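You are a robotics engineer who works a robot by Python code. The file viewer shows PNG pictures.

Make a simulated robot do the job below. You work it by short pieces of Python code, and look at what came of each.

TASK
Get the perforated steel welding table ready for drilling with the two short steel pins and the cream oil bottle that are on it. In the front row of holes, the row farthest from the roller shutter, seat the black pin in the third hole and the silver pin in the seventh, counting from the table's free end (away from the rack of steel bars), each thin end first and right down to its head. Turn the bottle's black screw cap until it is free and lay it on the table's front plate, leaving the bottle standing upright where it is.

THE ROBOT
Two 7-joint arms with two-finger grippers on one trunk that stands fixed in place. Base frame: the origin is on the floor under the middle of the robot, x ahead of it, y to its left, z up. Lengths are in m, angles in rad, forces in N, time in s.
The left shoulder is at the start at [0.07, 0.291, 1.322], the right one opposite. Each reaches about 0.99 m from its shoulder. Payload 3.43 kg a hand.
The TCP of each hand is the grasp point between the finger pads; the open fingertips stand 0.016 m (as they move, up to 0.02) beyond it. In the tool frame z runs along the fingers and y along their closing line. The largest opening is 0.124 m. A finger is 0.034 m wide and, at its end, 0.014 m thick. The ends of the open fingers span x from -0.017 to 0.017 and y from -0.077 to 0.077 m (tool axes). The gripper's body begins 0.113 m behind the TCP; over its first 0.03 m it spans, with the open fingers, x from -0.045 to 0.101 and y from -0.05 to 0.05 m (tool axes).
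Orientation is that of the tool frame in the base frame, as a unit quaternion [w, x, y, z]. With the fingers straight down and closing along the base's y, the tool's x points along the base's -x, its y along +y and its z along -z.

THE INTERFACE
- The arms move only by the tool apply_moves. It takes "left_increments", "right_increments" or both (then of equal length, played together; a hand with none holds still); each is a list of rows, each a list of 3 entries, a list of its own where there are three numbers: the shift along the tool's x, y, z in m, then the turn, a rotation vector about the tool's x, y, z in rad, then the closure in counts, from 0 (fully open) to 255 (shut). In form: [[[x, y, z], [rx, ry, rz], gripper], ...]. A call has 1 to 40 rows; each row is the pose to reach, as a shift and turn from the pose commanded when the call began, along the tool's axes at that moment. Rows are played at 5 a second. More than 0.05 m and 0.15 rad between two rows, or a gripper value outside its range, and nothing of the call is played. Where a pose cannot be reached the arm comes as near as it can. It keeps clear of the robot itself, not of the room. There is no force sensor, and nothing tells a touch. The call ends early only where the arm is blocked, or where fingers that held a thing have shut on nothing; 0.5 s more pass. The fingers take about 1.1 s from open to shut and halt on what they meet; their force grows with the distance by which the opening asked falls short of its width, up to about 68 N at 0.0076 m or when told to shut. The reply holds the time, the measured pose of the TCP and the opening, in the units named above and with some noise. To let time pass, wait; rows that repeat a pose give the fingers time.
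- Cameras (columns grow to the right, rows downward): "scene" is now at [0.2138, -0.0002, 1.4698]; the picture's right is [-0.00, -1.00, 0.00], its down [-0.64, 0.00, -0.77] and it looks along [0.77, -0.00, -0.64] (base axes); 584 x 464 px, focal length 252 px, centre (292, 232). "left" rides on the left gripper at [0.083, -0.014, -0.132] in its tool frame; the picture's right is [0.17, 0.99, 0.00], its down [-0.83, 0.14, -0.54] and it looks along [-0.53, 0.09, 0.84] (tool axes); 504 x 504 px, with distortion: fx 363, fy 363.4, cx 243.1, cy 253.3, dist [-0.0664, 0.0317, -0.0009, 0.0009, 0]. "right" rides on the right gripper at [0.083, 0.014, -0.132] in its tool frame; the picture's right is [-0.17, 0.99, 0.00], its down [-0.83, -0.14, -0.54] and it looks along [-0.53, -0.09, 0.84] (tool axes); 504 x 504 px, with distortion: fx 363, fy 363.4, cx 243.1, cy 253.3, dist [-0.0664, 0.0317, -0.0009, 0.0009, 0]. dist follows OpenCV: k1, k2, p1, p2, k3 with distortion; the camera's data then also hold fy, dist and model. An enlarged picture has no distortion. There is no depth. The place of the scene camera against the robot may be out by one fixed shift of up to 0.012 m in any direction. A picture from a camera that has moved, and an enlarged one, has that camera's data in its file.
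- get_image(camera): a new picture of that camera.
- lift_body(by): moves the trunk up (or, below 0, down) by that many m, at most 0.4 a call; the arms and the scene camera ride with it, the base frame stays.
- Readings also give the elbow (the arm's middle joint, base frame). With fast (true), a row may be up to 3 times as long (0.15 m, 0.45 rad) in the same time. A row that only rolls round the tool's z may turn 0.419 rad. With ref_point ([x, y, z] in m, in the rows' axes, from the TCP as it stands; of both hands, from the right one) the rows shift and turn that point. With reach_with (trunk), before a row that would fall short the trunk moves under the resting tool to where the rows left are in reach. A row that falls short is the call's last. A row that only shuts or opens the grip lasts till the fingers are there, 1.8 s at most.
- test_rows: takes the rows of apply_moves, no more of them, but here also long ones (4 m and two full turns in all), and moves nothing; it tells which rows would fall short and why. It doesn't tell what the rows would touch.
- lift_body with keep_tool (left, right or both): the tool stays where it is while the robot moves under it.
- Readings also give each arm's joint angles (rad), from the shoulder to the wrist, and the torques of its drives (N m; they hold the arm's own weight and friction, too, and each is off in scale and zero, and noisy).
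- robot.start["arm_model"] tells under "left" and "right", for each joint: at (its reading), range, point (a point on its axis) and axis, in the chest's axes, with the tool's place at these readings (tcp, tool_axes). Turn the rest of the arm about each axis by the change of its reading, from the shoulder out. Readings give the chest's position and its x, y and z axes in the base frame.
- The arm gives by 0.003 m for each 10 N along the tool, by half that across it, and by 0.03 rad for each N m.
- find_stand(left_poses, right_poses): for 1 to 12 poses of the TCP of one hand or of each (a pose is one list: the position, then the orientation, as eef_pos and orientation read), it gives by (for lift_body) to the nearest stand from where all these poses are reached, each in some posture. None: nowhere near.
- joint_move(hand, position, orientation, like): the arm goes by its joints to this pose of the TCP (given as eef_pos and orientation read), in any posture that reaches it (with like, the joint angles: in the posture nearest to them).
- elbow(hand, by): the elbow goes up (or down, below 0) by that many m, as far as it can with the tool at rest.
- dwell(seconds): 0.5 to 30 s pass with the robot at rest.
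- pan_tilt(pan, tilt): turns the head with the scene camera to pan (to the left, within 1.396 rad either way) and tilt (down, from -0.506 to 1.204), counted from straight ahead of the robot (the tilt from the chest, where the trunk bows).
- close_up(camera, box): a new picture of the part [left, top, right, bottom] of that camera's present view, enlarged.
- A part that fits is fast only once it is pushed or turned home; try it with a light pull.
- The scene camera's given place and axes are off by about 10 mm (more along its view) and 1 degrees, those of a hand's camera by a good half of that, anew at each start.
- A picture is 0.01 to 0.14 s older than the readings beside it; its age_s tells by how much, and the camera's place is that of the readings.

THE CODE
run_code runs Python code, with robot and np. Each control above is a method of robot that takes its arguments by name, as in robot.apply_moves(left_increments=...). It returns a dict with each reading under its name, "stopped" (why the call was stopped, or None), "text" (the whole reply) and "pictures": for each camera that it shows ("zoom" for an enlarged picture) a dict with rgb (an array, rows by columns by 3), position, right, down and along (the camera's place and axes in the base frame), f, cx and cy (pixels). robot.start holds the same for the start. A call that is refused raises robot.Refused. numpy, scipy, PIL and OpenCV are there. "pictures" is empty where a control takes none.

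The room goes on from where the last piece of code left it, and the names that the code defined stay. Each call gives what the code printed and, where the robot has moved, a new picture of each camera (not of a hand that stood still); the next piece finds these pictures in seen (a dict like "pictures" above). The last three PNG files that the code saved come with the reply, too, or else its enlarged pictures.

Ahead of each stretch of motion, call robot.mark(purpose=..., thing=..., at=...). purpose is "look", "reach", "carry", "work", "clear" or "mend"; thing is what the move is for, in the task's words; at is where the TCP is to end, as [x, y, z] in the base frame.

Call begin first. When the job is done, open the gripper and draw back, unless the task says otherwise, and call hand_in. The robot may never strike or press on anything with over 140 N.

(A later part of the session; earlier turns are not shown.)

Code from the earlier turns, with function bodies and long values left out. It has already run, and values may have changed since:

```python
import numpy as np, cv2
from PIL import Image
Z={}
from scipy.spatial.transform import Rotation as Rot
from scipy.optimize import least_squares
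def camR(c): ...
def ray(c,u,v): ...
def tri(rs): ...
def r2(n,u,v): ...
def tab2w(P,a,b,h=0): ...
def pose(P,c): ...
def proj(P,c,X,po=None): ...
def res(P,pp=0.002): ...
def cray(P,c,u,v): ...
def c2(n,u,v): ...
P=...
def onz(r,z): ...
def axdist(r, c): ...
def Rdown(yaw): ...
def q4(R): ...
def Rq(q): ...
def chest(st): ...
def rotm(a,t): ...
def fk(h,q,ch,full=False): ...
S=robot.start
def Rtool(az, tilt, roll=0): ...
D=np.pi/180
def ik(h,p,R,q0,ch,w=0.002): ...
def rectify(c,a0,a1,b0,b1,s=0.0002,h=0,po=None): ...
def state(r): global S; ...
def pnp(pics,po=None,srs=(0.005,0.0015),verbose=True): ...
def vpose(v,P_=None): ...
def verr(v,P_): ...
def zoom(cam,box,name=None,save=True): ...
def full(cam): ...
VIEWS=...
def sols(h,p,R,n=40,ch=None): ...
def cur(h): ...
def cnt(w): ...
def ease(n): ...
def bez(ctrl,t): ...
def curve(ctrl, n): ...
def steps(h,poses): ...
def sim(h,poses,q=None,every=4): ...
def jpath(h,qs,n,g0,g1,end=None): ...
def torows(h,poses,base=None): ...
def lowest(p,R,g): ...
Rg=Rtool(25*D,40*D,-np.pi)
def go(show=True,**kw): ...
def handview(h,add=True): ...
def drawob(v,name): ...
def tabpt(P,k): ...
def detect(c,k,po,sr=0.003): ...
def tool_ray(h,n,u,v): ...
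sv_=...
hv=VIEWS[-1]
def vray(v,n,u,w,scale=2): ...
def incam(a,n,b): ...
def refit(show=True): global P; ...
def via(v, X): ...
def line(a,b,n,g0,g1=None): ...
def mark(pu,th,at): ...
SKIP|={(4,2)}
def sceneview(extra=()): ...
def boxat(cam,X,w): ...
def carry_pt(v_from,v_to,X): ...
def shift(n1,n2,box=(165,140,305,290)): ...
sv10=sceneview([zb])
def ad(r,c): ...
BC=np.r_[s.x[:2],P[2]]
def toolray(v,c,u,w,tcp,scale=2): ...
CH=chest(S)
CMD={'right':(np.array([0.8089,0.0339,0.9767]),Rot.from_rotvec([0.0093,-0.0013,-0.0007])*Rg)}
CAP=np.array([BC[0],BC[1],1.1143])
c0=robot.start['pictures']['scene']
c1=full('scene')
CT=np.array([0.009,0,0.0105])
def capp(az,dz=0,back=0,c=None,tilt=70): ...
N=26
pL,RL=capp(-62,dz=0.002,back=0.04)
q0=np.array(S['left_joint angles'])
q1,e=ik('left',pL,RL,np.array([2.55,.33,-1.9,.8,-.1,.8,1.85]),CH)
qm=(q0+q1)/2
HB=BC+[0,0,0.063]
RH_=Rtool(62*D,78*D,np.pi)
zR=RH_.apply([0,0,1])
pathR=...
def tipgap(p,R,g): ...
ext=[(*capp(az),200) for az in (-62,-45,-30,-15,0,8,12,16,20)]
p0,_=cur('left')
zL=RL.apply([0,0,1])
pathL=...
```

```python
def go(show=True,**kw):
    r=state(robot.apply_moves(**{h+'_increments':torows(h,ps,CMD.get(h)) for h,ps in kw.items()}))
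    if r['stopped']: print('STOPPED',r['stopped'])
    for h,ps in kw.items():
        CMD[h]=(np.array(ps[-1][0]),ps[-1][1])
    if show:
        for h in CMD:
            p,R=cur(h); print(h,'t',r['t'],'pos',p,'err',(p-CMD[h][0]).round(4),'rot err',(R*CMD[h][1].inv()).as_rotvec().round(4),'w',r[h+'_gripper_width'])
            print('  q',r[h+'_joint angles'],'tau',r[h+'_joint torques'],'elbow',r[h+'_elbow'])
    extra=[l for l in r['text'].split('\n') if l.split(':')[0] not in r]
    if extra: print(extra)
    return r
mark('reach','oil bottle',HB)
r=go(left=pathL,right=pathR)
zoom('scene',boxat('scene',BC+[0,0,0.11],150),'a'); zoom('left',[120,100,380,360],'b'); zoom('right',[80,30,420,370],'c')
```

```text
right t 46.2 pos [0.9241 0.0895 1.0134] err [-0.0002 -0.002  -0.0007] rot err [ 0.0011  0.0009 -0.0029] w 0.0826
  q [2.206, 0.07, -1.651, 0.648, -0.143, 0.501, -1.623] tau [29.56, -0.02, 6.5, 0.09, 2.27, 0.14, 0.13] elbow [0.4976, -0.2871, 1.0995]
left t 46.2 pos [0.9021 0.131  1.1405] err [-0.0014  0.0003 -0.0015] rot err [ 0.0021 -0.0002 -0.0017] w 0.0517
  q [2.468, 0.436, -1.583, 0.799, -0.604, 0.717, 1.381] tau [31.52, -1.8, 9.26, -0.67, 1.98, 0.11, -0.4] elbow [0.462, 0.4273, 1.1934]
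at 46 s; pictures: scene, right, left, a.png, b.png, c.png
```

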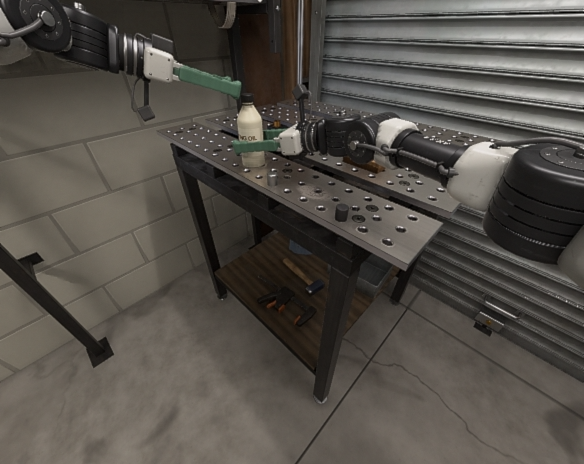

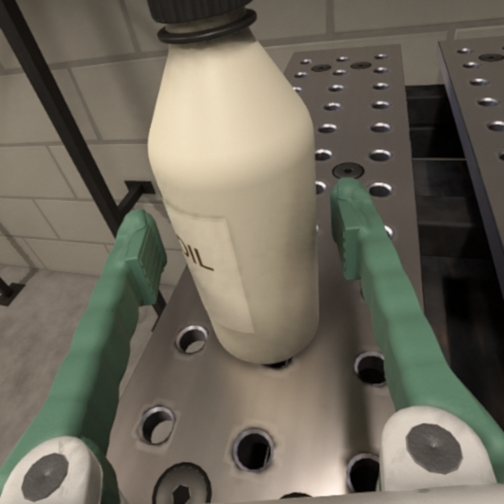

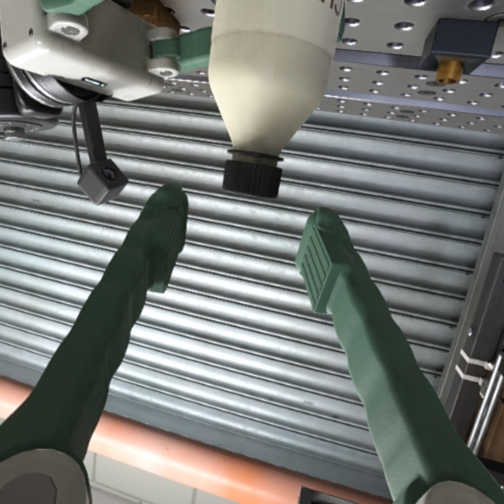

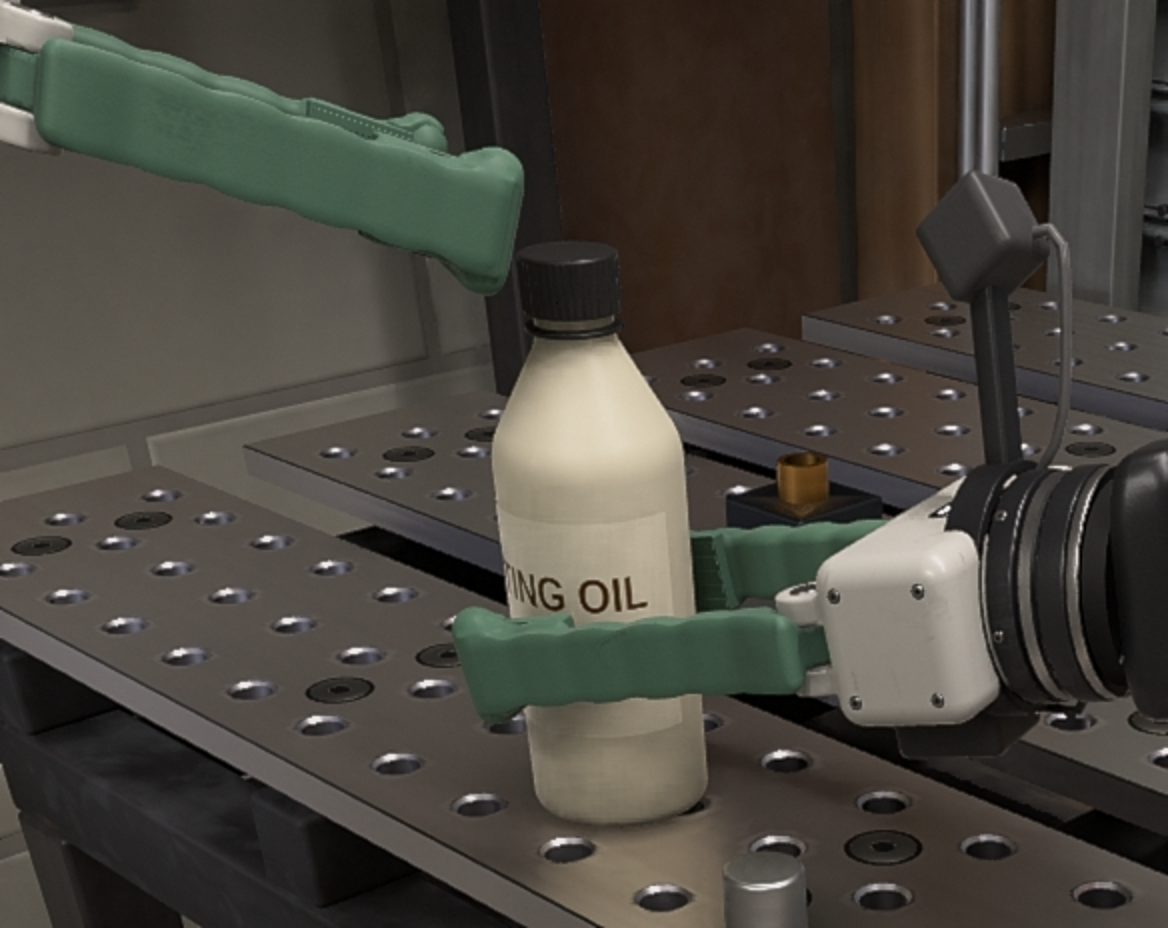

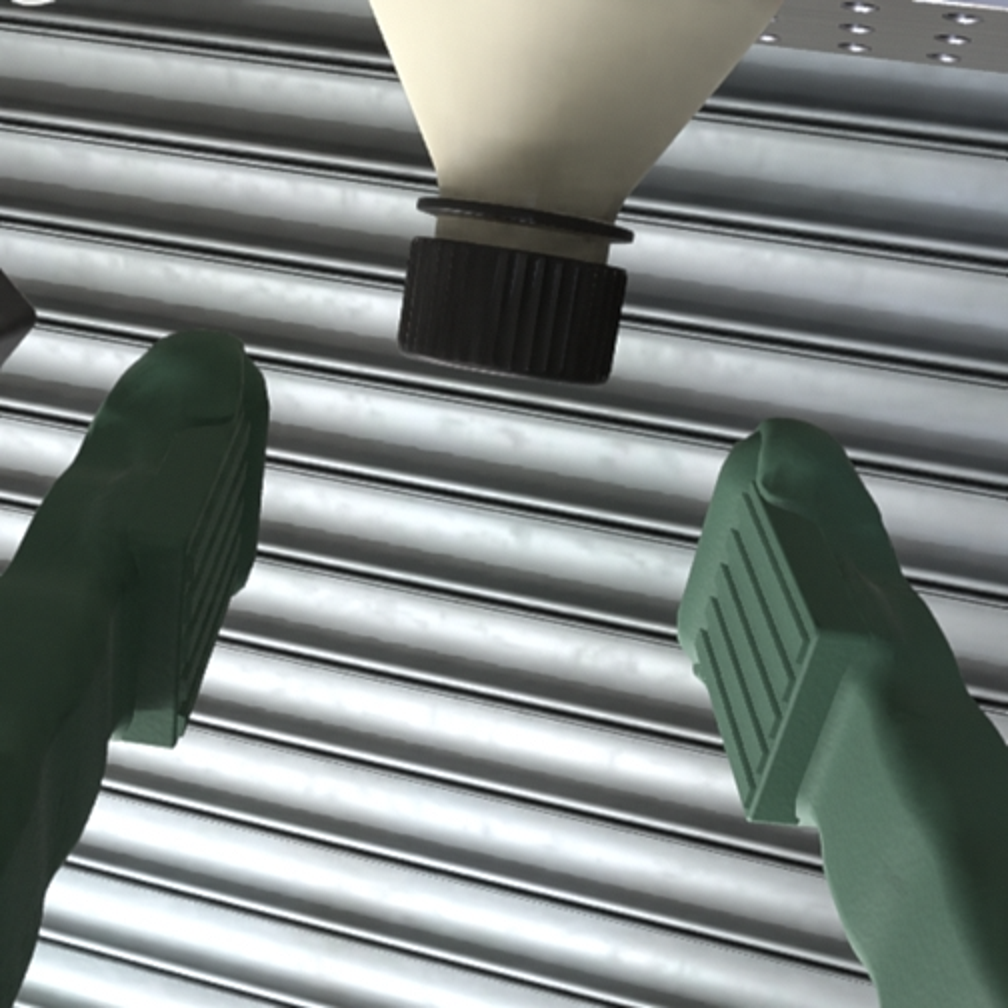

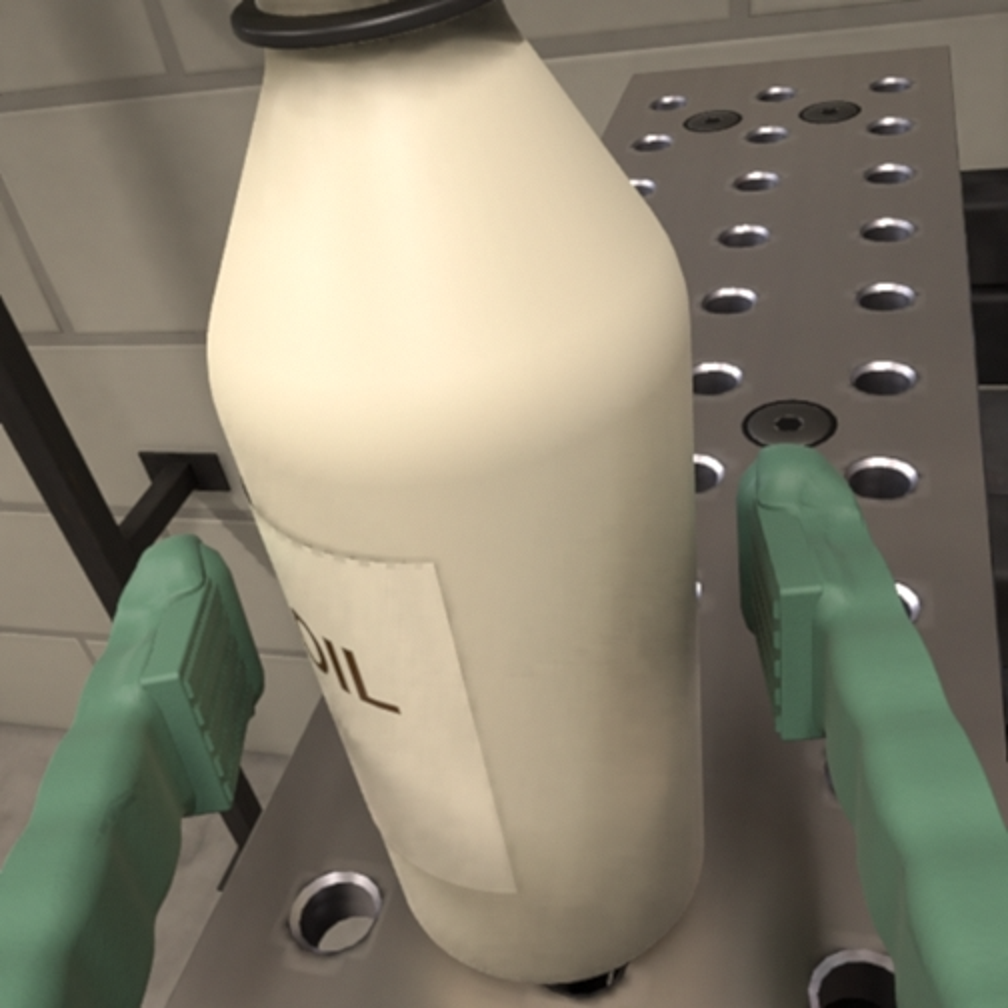

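```python
Z['L0']=Z['b']; Z['R0']=Z['c']; Z['S0']=Z['a']
SKIP|={(1,9),(1,10)}
svb=sceneview([Z['S0']]); hvb=handview('right'); print(verr(hvb,P))
rays=[cray(P,Z['R0'],u/2,v/2) for u,v in [(235,460),(395,875),(692,330),(703,830)]]
s=least_squares(lambda x:[ad(r,x)-0.03 for r in rays],[.925,.093]); p,R=cur('right'); print('bottle in right tool',R.inv().apply(np.r_[s.x,p[2]]-p),s.x,'via grid',R.inv().apply(via(hvb,np.r_[BC[:2],p[2]])-p))
for h in('left','right'):
    for i in range(2):
        c=full(h); p,R=cur(h); print(h,R.inv().apply(c['position']-p))
p,R=hv['tcp']
for nm,a,n,b in [('R rear bottom',(706,522),'hb',(427,942)),('L rear bottom',(183,662),'ha',(393,925))]:
    print(nm,R.inv().apply(via(hv,tri([vray(sv_,'sp',*a),vray(hv,n,*b)])[0])-p))
for nm,uv,x in [('l top',(187,546),.0125),('l bot',(176,745),-.0125),('r top',(818,628),.0125),('r bot',(748,819),-.0125)]:
    o,d=tool_ray('left','L0',*uv); print(nm,o+d*(x-o[0])/d[0])
p,R=cur('left'); ct=R.inv().apply(CAP-p); o,d=tool_ray('left','L0',513,308); print('cap by readings',ct,'by camera',o+d*((ct-o)@d))
lv=pnp([zoom('left',[300,0,504,204]),zoom('left',[330,0,440,110]),zoom('left',[130,0,240,110])],srs=(0.006,0.003,0.0015)); print(verr(lv,P))
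```

```text
scene 76 median err mm 0.119 sd [0.0001 0.0002 0.0001 0.0001 0.0001 0.0003]
right 23 median err mm 0.102 sd [0.0002 0.0002 0.0003 0.0005 0.0006 0.0004]
[-0.0003  0.0023  0.0013 -0.0006 -0.      0.0005]
bottle in right tool [-0.0001  0.0003 -0.0005] [0.9242 0.0889] via grid [-0.0012  0.0006  0.0003]
left [ 0.0833 -0.0136 -0.1334]
left [ 0.0833 -0.0136 -0.1334]
right [ 0.0826  0.012  -0.1321]
right [ 0.0826  0.012  -0.1321]
R rear bottom [-0.0125  0.0309 -0.0218]
L rear bottom [-0.0129 -0.031  -0.0219]
l top [ 0.0125 -0.0315 -0.0211]
l bot [-0.0125 -0.0315 -0.0206]
r top [ 0.0125  0.0308 -0.0202]
r bot [-0.0125  0.0304 -0.0211]
cap by readings [0.009  0.0011 0.0516] by camera [0.0127 0.0017 0.0529]
Traceback (most recent call last):
  File "code48", line 16, in <module>
    lv=pnp([zoom('left',[300,0,504,204]),zoom('left',[330,0,440,110]),zoom('left',[130,0,240,110])],srs=(0.006,0.003,0.0015)); print(verr(lv,P))
  File "code13", line 36, in pnp
    s=least_squares(f,np.zeros(6),loss='cauchy',f_scale=2 if sr<0.002 else 4,x_scale=0.001)
  File "code13", line 34, in f
    o=po[0]+e[:3]; R=Rot.from_rotvec(e[3:]).as_matrix()@po[1]; d=dirs@R.T
                                                                 ~~~~^~~~
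ValueError: matmul: Input operand 1 has a mismatch in its core dimension 0, with gufunc signature (n?,k),(k,m?)->(n?,m?) (size 3 is different from 0)
at 46 s; pictures: 399_zoom.png, 400_zoom.png, 401_zoom.png
```

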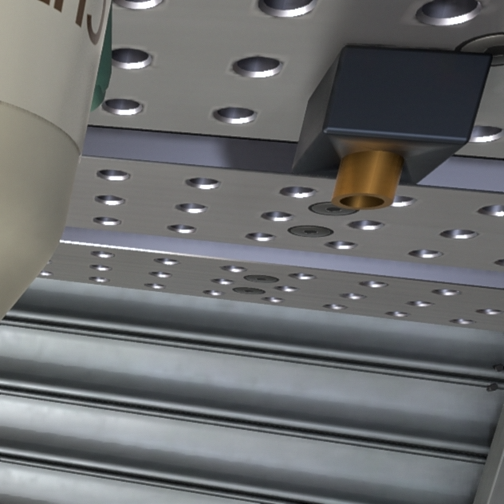

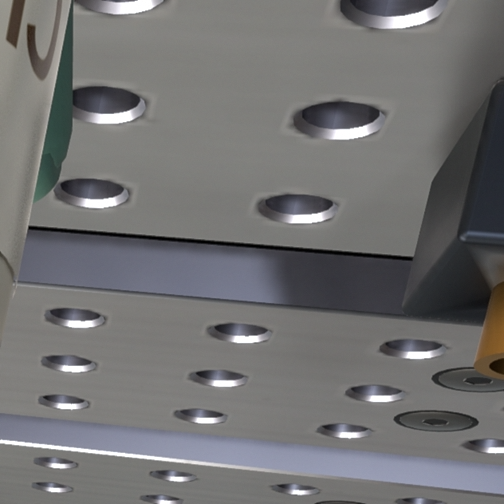

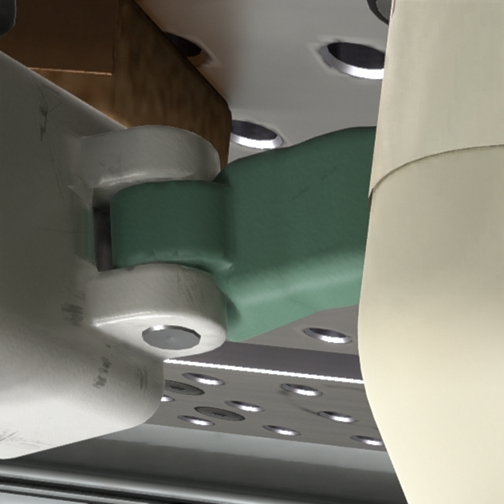

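```python
c=Z['L0']; p,R=cur('left')
Rn=R.inv().as_matrix()@pose(P,c)[1]; on=R.inv().apply(pose(P,c)[0]-p)
X=np.array([[.0125,-.0297,-.0218],[-.0125,-.0297,-.0218],[.0125,.0297,-.0218],[-.0125,.0297,-.0218]]); U=np.array([(187,546),(176,745),(818,628),(748,819)])/2
s=least_squares(lambda e:np.r_[(proj(P,c,X,(on+e[:3],Rot.from_rotvec(e[3:]).as_matrix()@Rn))-U).ravel()/1.0,e[:3]/0.006,e[3:]/0.003],np.zeros(6),x_scale=0.001)
print(s.x,s.fun[:8]); LC=(on+s.x[:3],Rot.from_rotvec(s.x[3:]).as_matrix()@Rn)
def lray(n,u,v):
    c=Z[n]; return LC[0],LC[1]@(c['R0'].T@ray(c,u/2,v/2)[1])
o,d1=lray('L0',405,293); _,d2=lray('L0',620,323); dist=0.0148/np.sin(np.arccos(d1@d2)/2); d=(d1+d2)/np.linalg.norm(d1+d2)
print('cap by camera',o+d*dist,'readings',ct,'at same range',o+d*((ct-o)@d))
for uv in [(523,195),(516,245),(500,148),(485,295)]:
    o,d=toolray(svb,'S0',*uv,cur('left')); print(uv,d,o+d*(-0.034-o[1])/d[1])
print([axdist(vray(svb,'S0',*uv),BC-[0.0145,0.002,0]) for uv in [(568,263),(571,320)]],[axdist(vray(svb,'S0',*uv),BC) for uv in [(518,254),(617,251),(568,252)]])
```

```text
[-0.003   0.0012  0.0036  0.0001 -0.0024  0.0009] [ 0.8733 -2.5797  0.3274  2.7106 -0.6128 -0.6047 -0.6641  0.821 ]
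cap by camera [0.0118 0.0021 0.0496] readings [0.009  0.0011 0.0516] at same range [0.0109 0.0023 0.0521]
(523, 195) [0.046 0.936 0.349] [-0.0111 -0.034   0.0194]
(516, 245) [0.0657 0.9346 0.3495] [ 0.0013 -0.034   0.02  ]
(500, 148) [0.0317 0.9409 0.3371] [-0.0203 -0.034   0.0108]
(485, 295) [0.0887 0.9361 0.3404] [ 0.0157 -0.034   0.014 ]
[(-0.0001, 1.1222), (0.0007, 1.1071)] [(0.0144, 1.1223), (-0.0148, 1.1222), (-0.0003, 1.1223)]
at 46 s; pictures: none, as the robot has not moved
```

```python
CMD['left']=(CMD['left'][0]+CMD['left'][1].apply([0,-0.0016,0]),CMD['left'][1])
GR=cnt(0.053); GO=cnt(0.044)
tgt=capp(-62)
mark('reach','black screw cap',tgt[0])
r=go(left=line(CMD['left'],tgt,6,cnt(.052),GO),right=[(*CMD['right'],g) for g in (cnt(.07),cnt(.062),GR,GR,GR,GR)])
def look(tag):
    zoom('scene',boxat('scene',BC+[0,0,0.11],130),'S'+tag); zoom('left',[165,135,325,295],'L'+tag); zoom('right',[125,0,285,160],'R'+tag)
look('1')
```

```text
right t 47.7 pos [0.9239 0.0898 1.0133] err [-0.0004 -0.0017 -0.0008] rot err [0.0012 0.0013 0.001 ] w 0.0576
  q [2.206, 0.07, -1.651, 0.649, -0.145, 0.501, -1.623] tau [30.09, 0.55, 6.51, 0.18, 2.33, 0.01, 0.04] elbow [0.4976, -0.2871, 1.0995]
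left t 47.7 pos [0.923  0.0969 1.1259] err [ 0.0018 -0.0006 -0.0004] rot err [ 0.0009 -0.0033  0.0019] w 0.0454
  q [2.442, 0.323, -1.602, 0.663, -0.569, 0.735, 1.374] tau [32.62, -0.83, 8.48, -0.75, 2.07, 0.17, -0.43] elbow [0.477, 0.3818, 1.1845]
at 48 s; pictures: scene, right, left, S1.png, L1.png, R1.png
```

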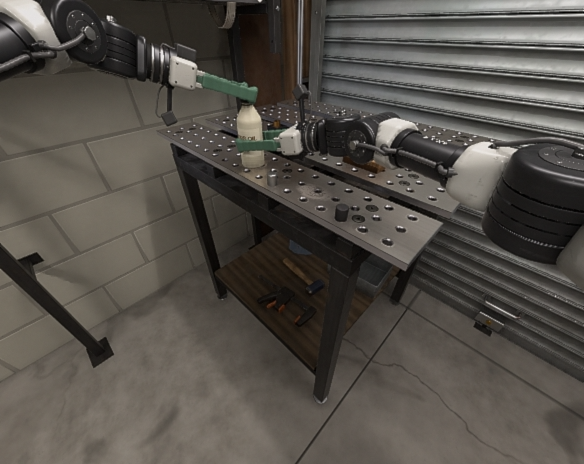

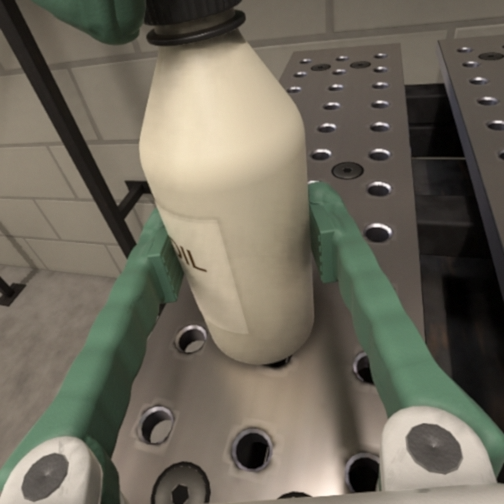

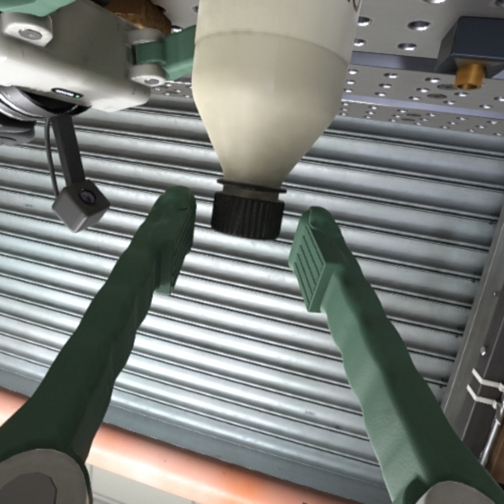

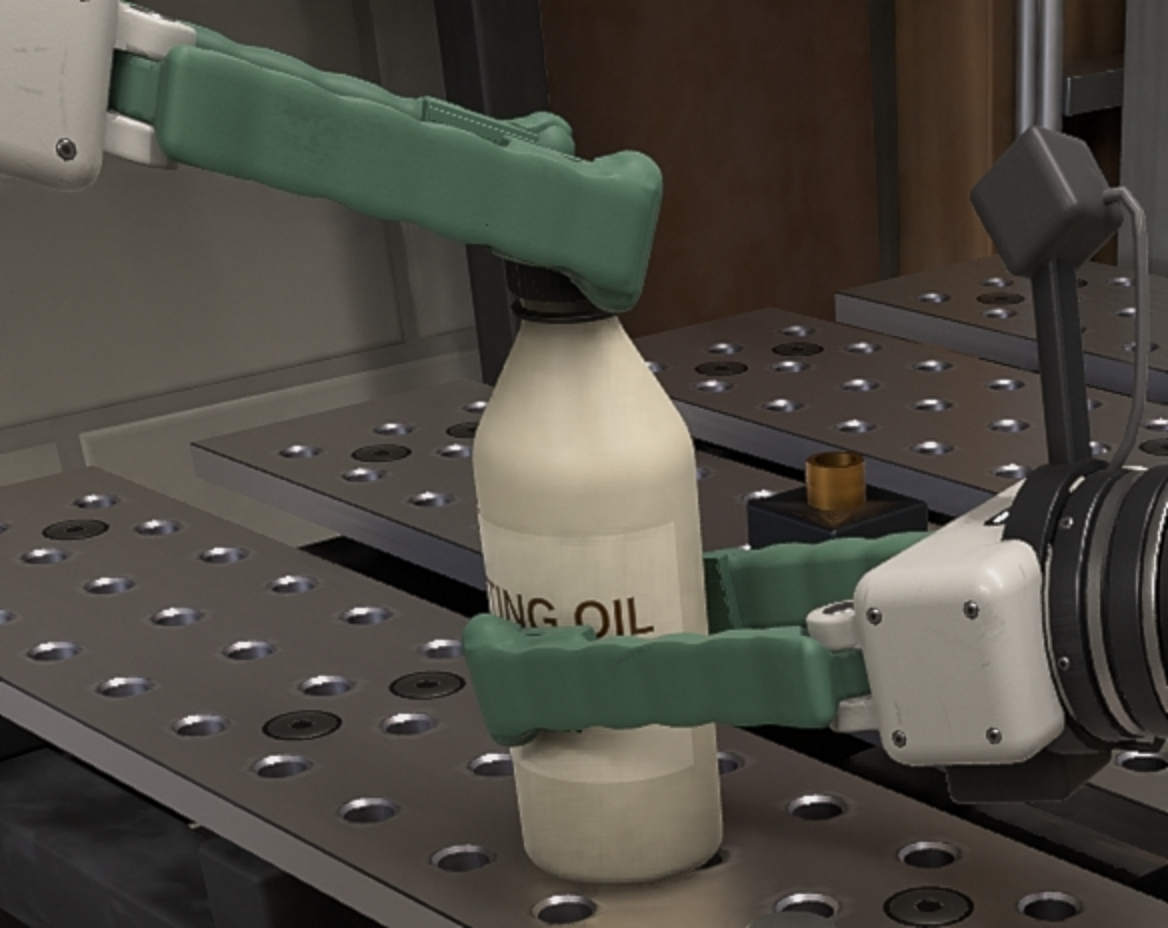

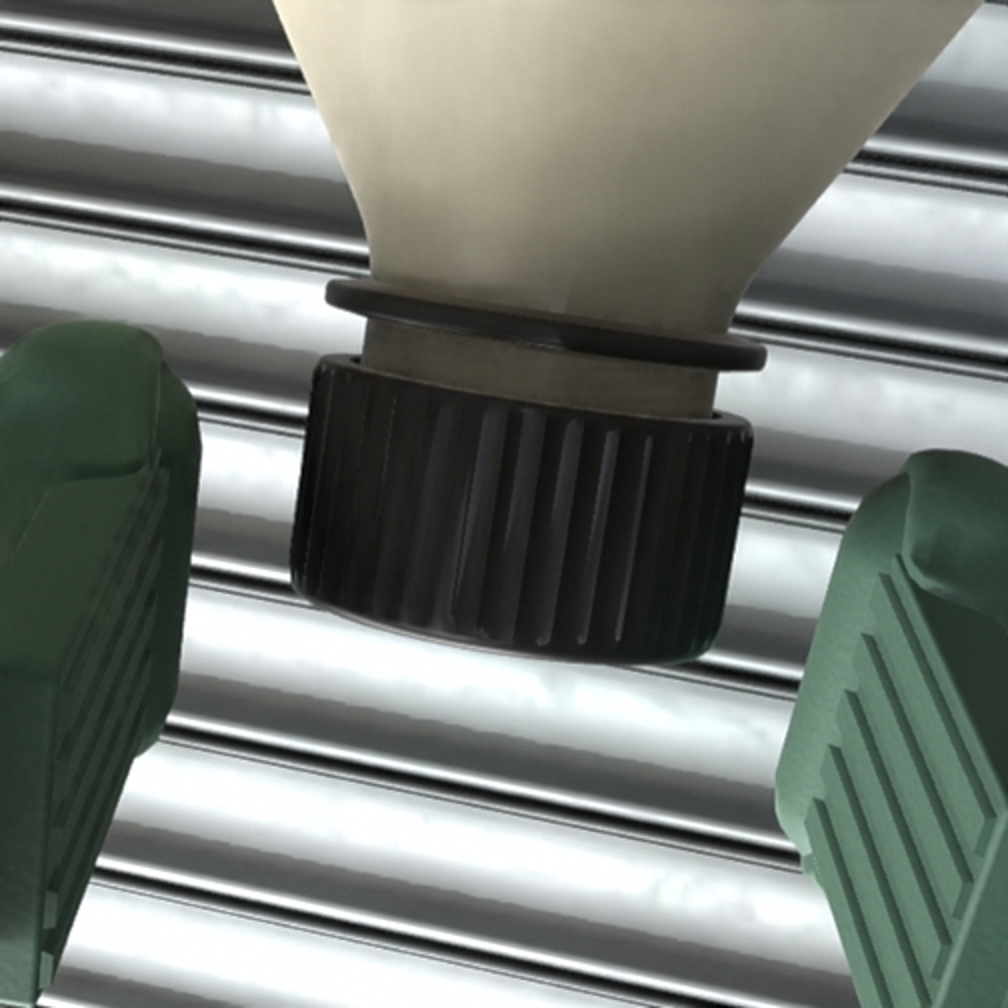

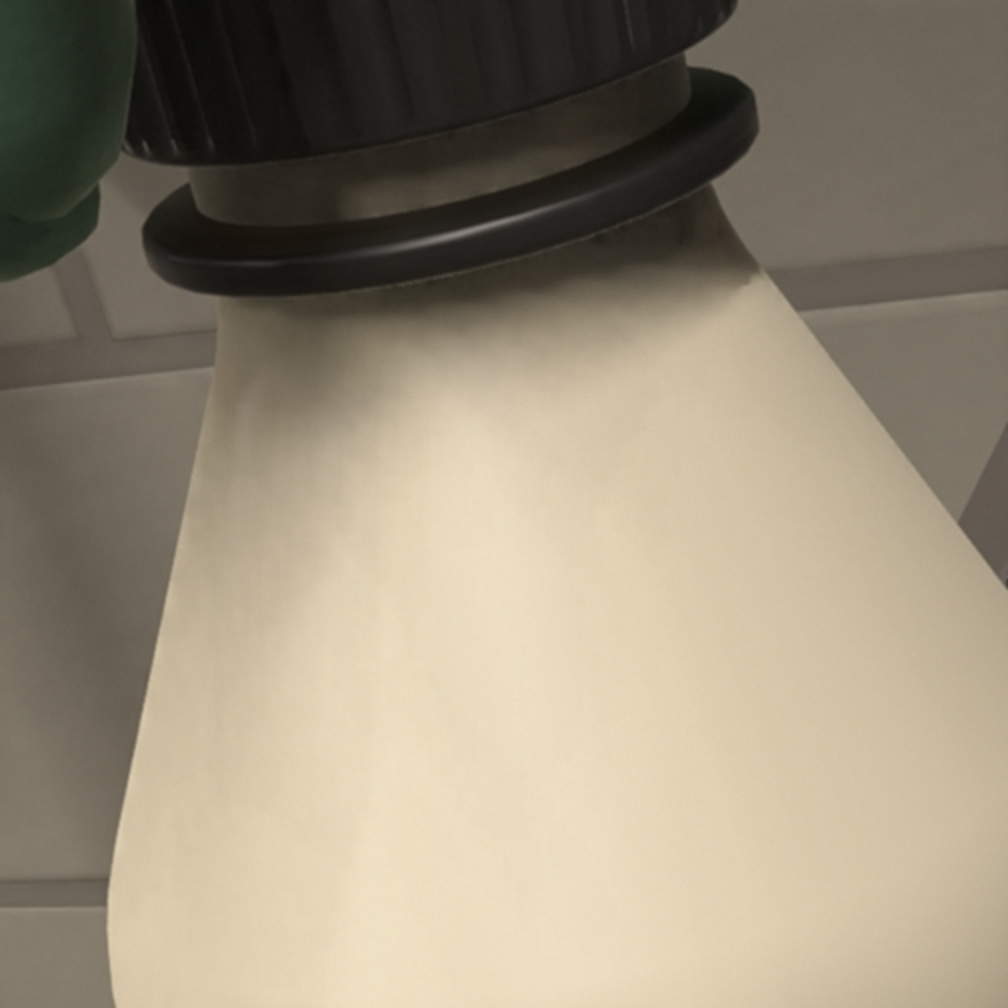

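```python
def mid(r1,r2,rad):
    d=(r1[1]+r2[1]); d/=np.linalg.norm(d); return (r1[0],d),r1[0]+d*rad/np.sin(np.arccos(r1[1]@r2[1])/2)
svc=sceneview([Z['S1']]); hvc=handview('right',add=False)
rs,_=mid(vray(svc,'S1',521,325),vray(svc,'S1',619,319),0.0125)
rr,Xr=mid(vray(hvc,'R1',143,248),vray(hvc,'R1',759,112),0.0148)
rl,Xl=mid(lray('L1',326,293),lray('L1',767,355),0.0148)
p,R=CMD['left']; rlw=(p+R.apply(rl[0]),R.apply(rl[1]))
print('ring',tri([rs,rr]),Xr,tri([rs,rr,rlw]),p+R.apply(Xl))
rc,Xc=mid(lray('L1',301,478),lray('L1',739,540),0.0148); print('cap in tool',Xc,p+R.apply(Xc))
rb,_=mid(vray(svc,'S1',523,840),vray(svc,'S1',722,830),0.03); print('base lateral',axdist(rb,BC),'ring lateral',axdist(rs,BC))
for uv in [(662,195),(652,250),(632,152),(615,311)]:
    o,d=toolray(svc,'S1',*uv,CMD['left']); print(uv,o+d*(-0.031-o[1])/d[1])
```

```text
scene 76 median err mm 0.092 sd [0.0001 0.0002 0.0002 0.0001 0.0002 0.0003]
right 26 median err mm 0.054 sd [0.0001 0.0002 0.0002 0.0004 0.0005 0.0004]
ring (array([0.9218, 0.0924, 1.1004]), [np.float64(0.001556069995784582), np.float64(0.0015560699957844397)]) [0.9214 0.0906 1.1023] (array([0.9223, 0.0927, 1.1005]), [np.float64(0.0017679072276439952), np.float64(0.0013999076219353948), np.float64(0.00047539001889022203)]) [0.9219 0.0941 1.1007]
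cap in tool [ 0.012  -0.001   0.0061] [0.921  0.0956 1.113 ]
base lateral (0.0013, 0.955) ring lateral (0.0011, 1.0983)
(662, 195) [-0.0125 -0.031   0.019 ]
(652, 250) [-0.     -0.031   0.0194]
(632, 152) [-0.0195 -0.031   0.009 ]
(615, 311) [ 0.0159 -0.031   0.0132]
at 48 s; pictures: 413_zoom.png, 414_zoom.png, 415_zoom.png
```

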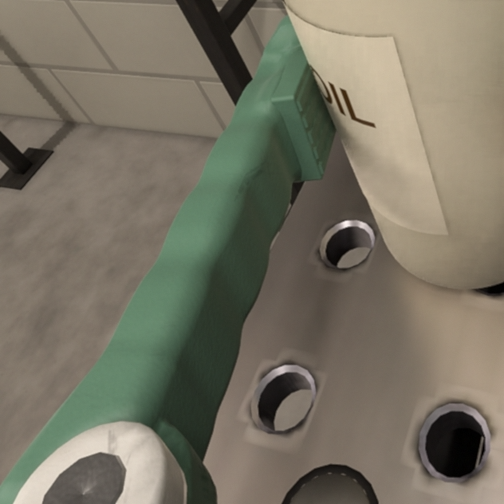

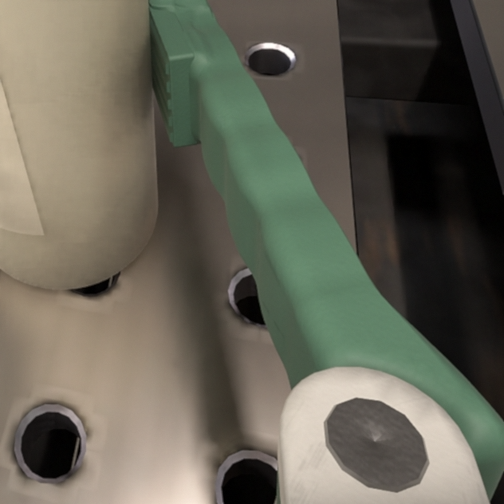

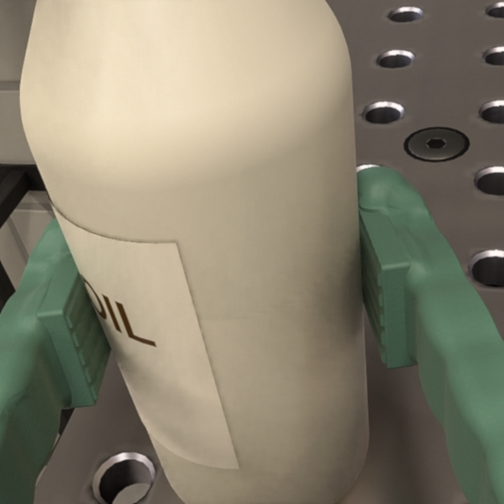

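```python
CAP=np.array([0.922,0.093,1.1138])
def flat(n):
    w=np.ones(n); w[0]=w[-1]=0.4; w[1]=w[-2]=0.8; return np.cumsum(w)/w.sum()
def arc(a0,a1,z0,z1,g,n=None):
    n=n or int(np.ceil(abs(a1-a0)*D/0.145+1.6))
    return [(*capp(a0+(a1-a0)*t,z0+(z1-z0)*t),g) for t in flat(n)]
mark('work','black screw cap',capp(15)[0])
r=go(left=[(*capp(-62),cnt(0.036)),(*capp(-62),255)]+arc(-62,15,0,0.001,255,13))
look('2')
```

```text
right t 51.7 pos [0.924  0.09   1.0136] err [-0.0003 -0.0015 -0.0005] rot err [ 0.0044 -0.007  -0.0011] w 0.0554
  q [2.21, 0.075, -1.649, 0.66, -0.138, 0.494, -1.627] tau [28.98, 2.97, 6.21, -1.3, 2.01, -0.53, 0.26] elbow [0.4961, -0.2876, 1.0956]
left t 51.7 pos [0.9169 0.0896 1.1261] err [ 0.0015 -0.0016 -0.0007] rot err [-0.0069 -0.0016  0.0001] w 0.0294
  q [2.457, 0.028, -1.41, 0.974, -1.173, -1.002, 2.438] tau [32.68, 2.69, 8.43, -1.1, 0.72, -2.04, -0.67] elbow [0.4837, 0.27, 1.1973]
at 52 s; pictures: scene, left, S2.png, L2.png, R2.png
```

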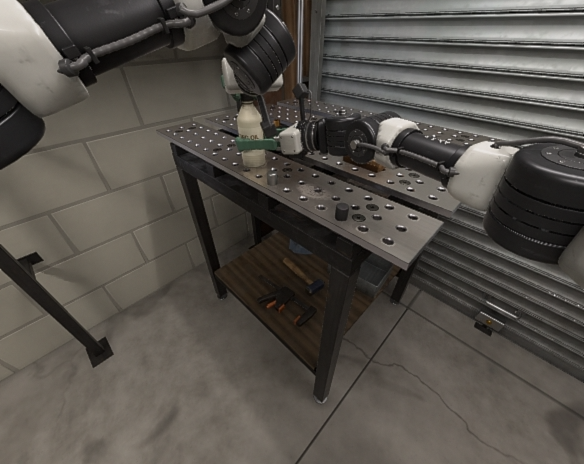

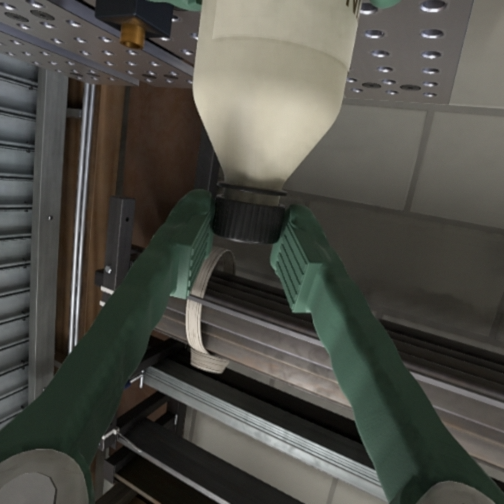

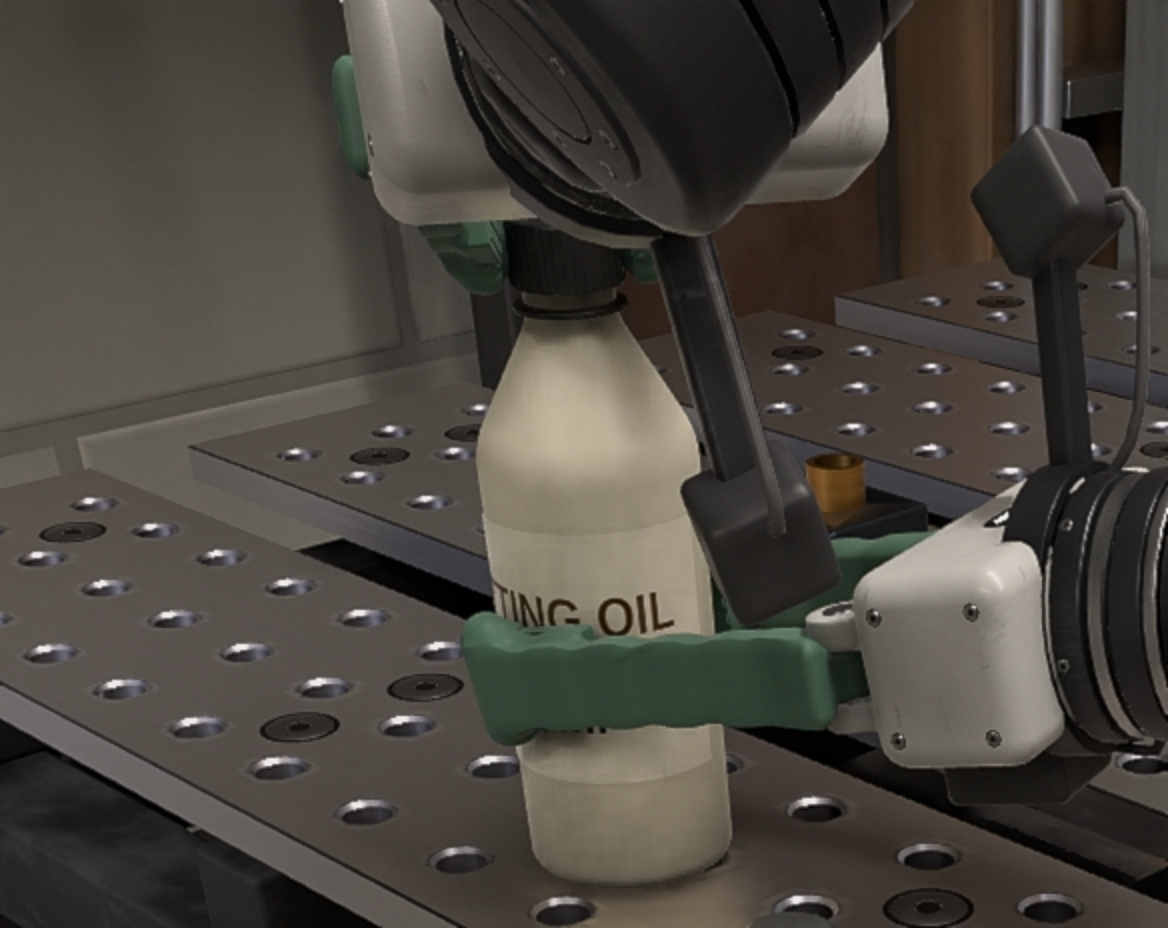

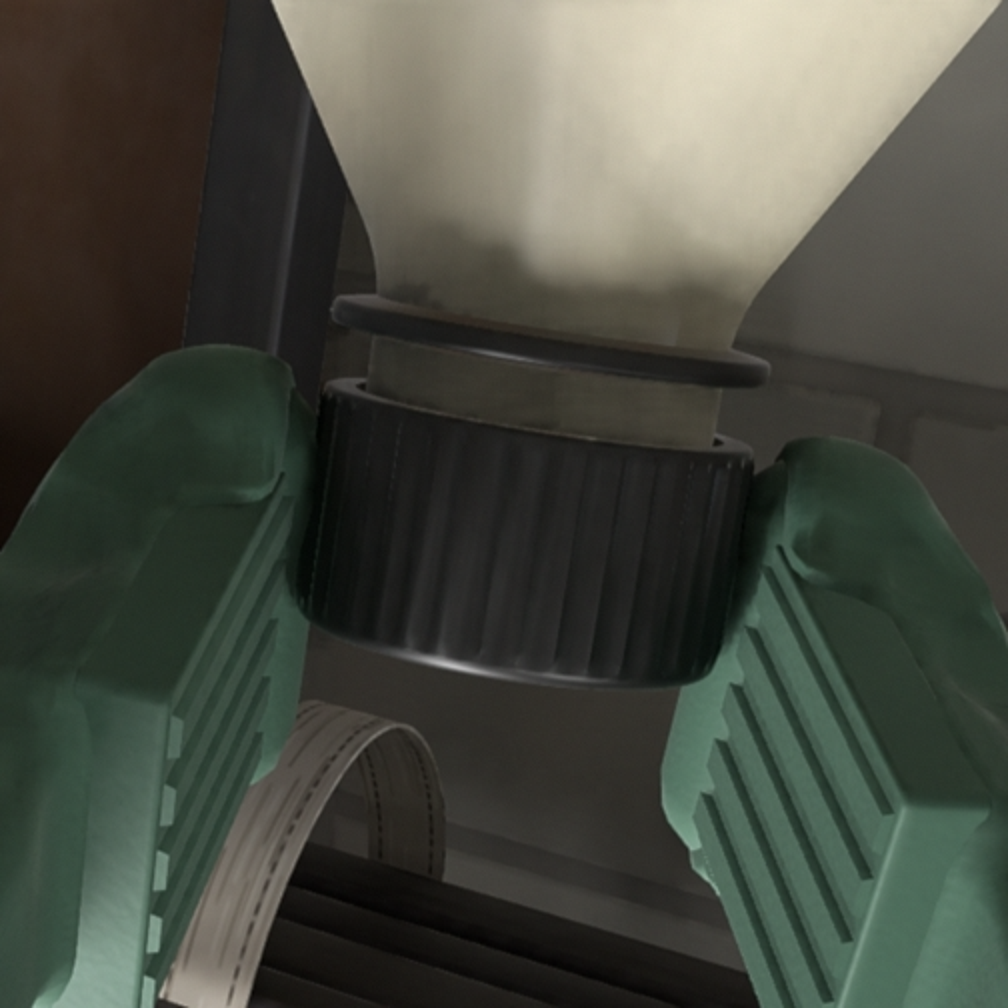

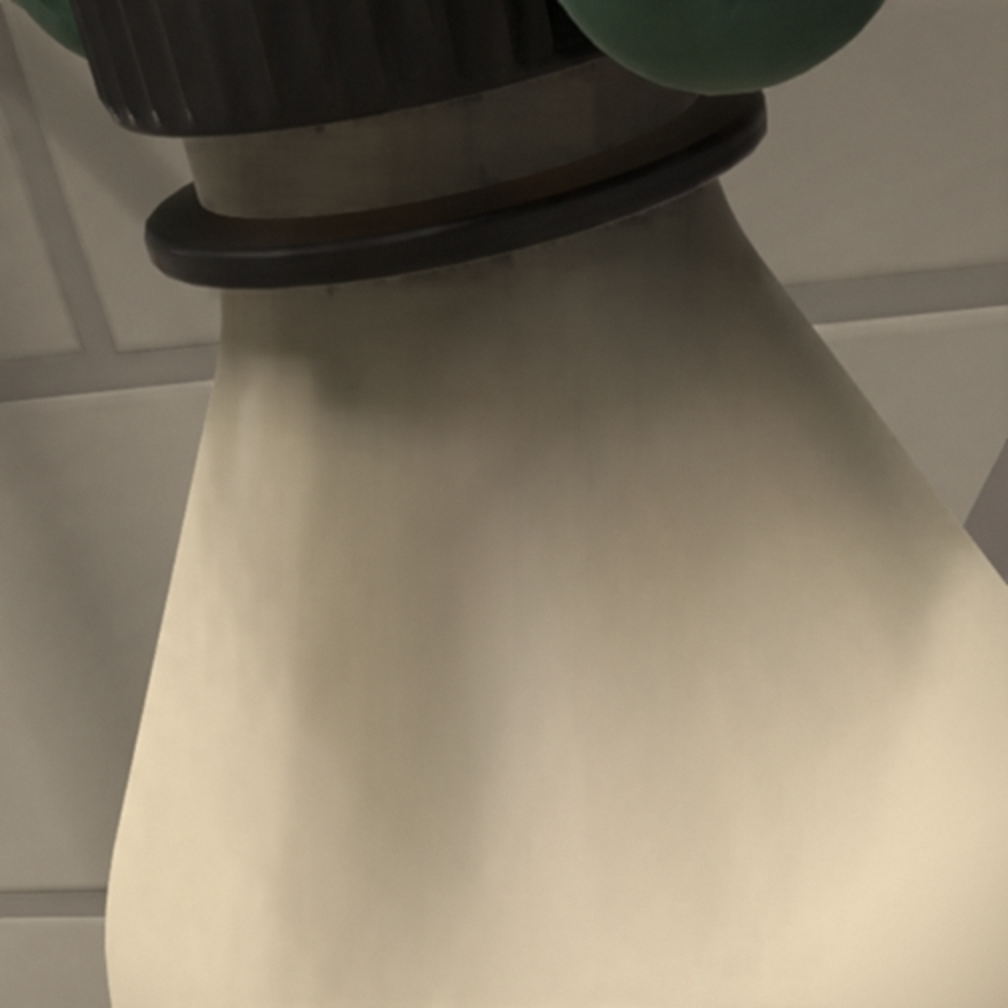

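```python
GR=cnt(0.0495); A0,A1=-63,16
def stroke(a_from,z_from,z0,z1):
    path=[(*capp(a_from,z_from),GO)]+arc(a_from,A0,z_from,z0,GO,12)+[(*capp(A0,z0),255)]+arc(A0,A1,z0,z1,255,12)
    mark('work','black screw cap',path[-1][0])
    return go(left=path,right=[(*CMD['right'],GR)]*len(path))
r=stroke(15,0.001,0.001,0.0025)
look('3')
```

```text
right t 58.8 pos [0.9241 0.0898 1.0137] err [-0.0002 -0.0017 -0.0004] rot err [ 0.0078 -0.0097  0.001 ] w 0.0554
  q [2.204, 0.075, -1.646, 0.658, -0.133, 0.497, -1.63] tau [30.17, 0.07, 6.45, -0.31, 2.06, -0.26, 0.39] elbow [0.4979, -0.2885, 1.0947]
left t 58.8 pos [0.9159 0.0911 1.1287] err [ 0.0004 -0.      0.0004] rot err [-0.0048  0.0047 -0.0006] w 0.0294
  q [2.445, 0.01, -1.368, 0.941, -1.183, -1.035, 2.414] tau [32.28, 0.23, 8.53, 0.91, 1.46, -1.27, -0.48] elbow [0.4864, 0.2669, 1.1955]
at 59 s; pictures: scene, S3.png, L3.png, R3.png
```

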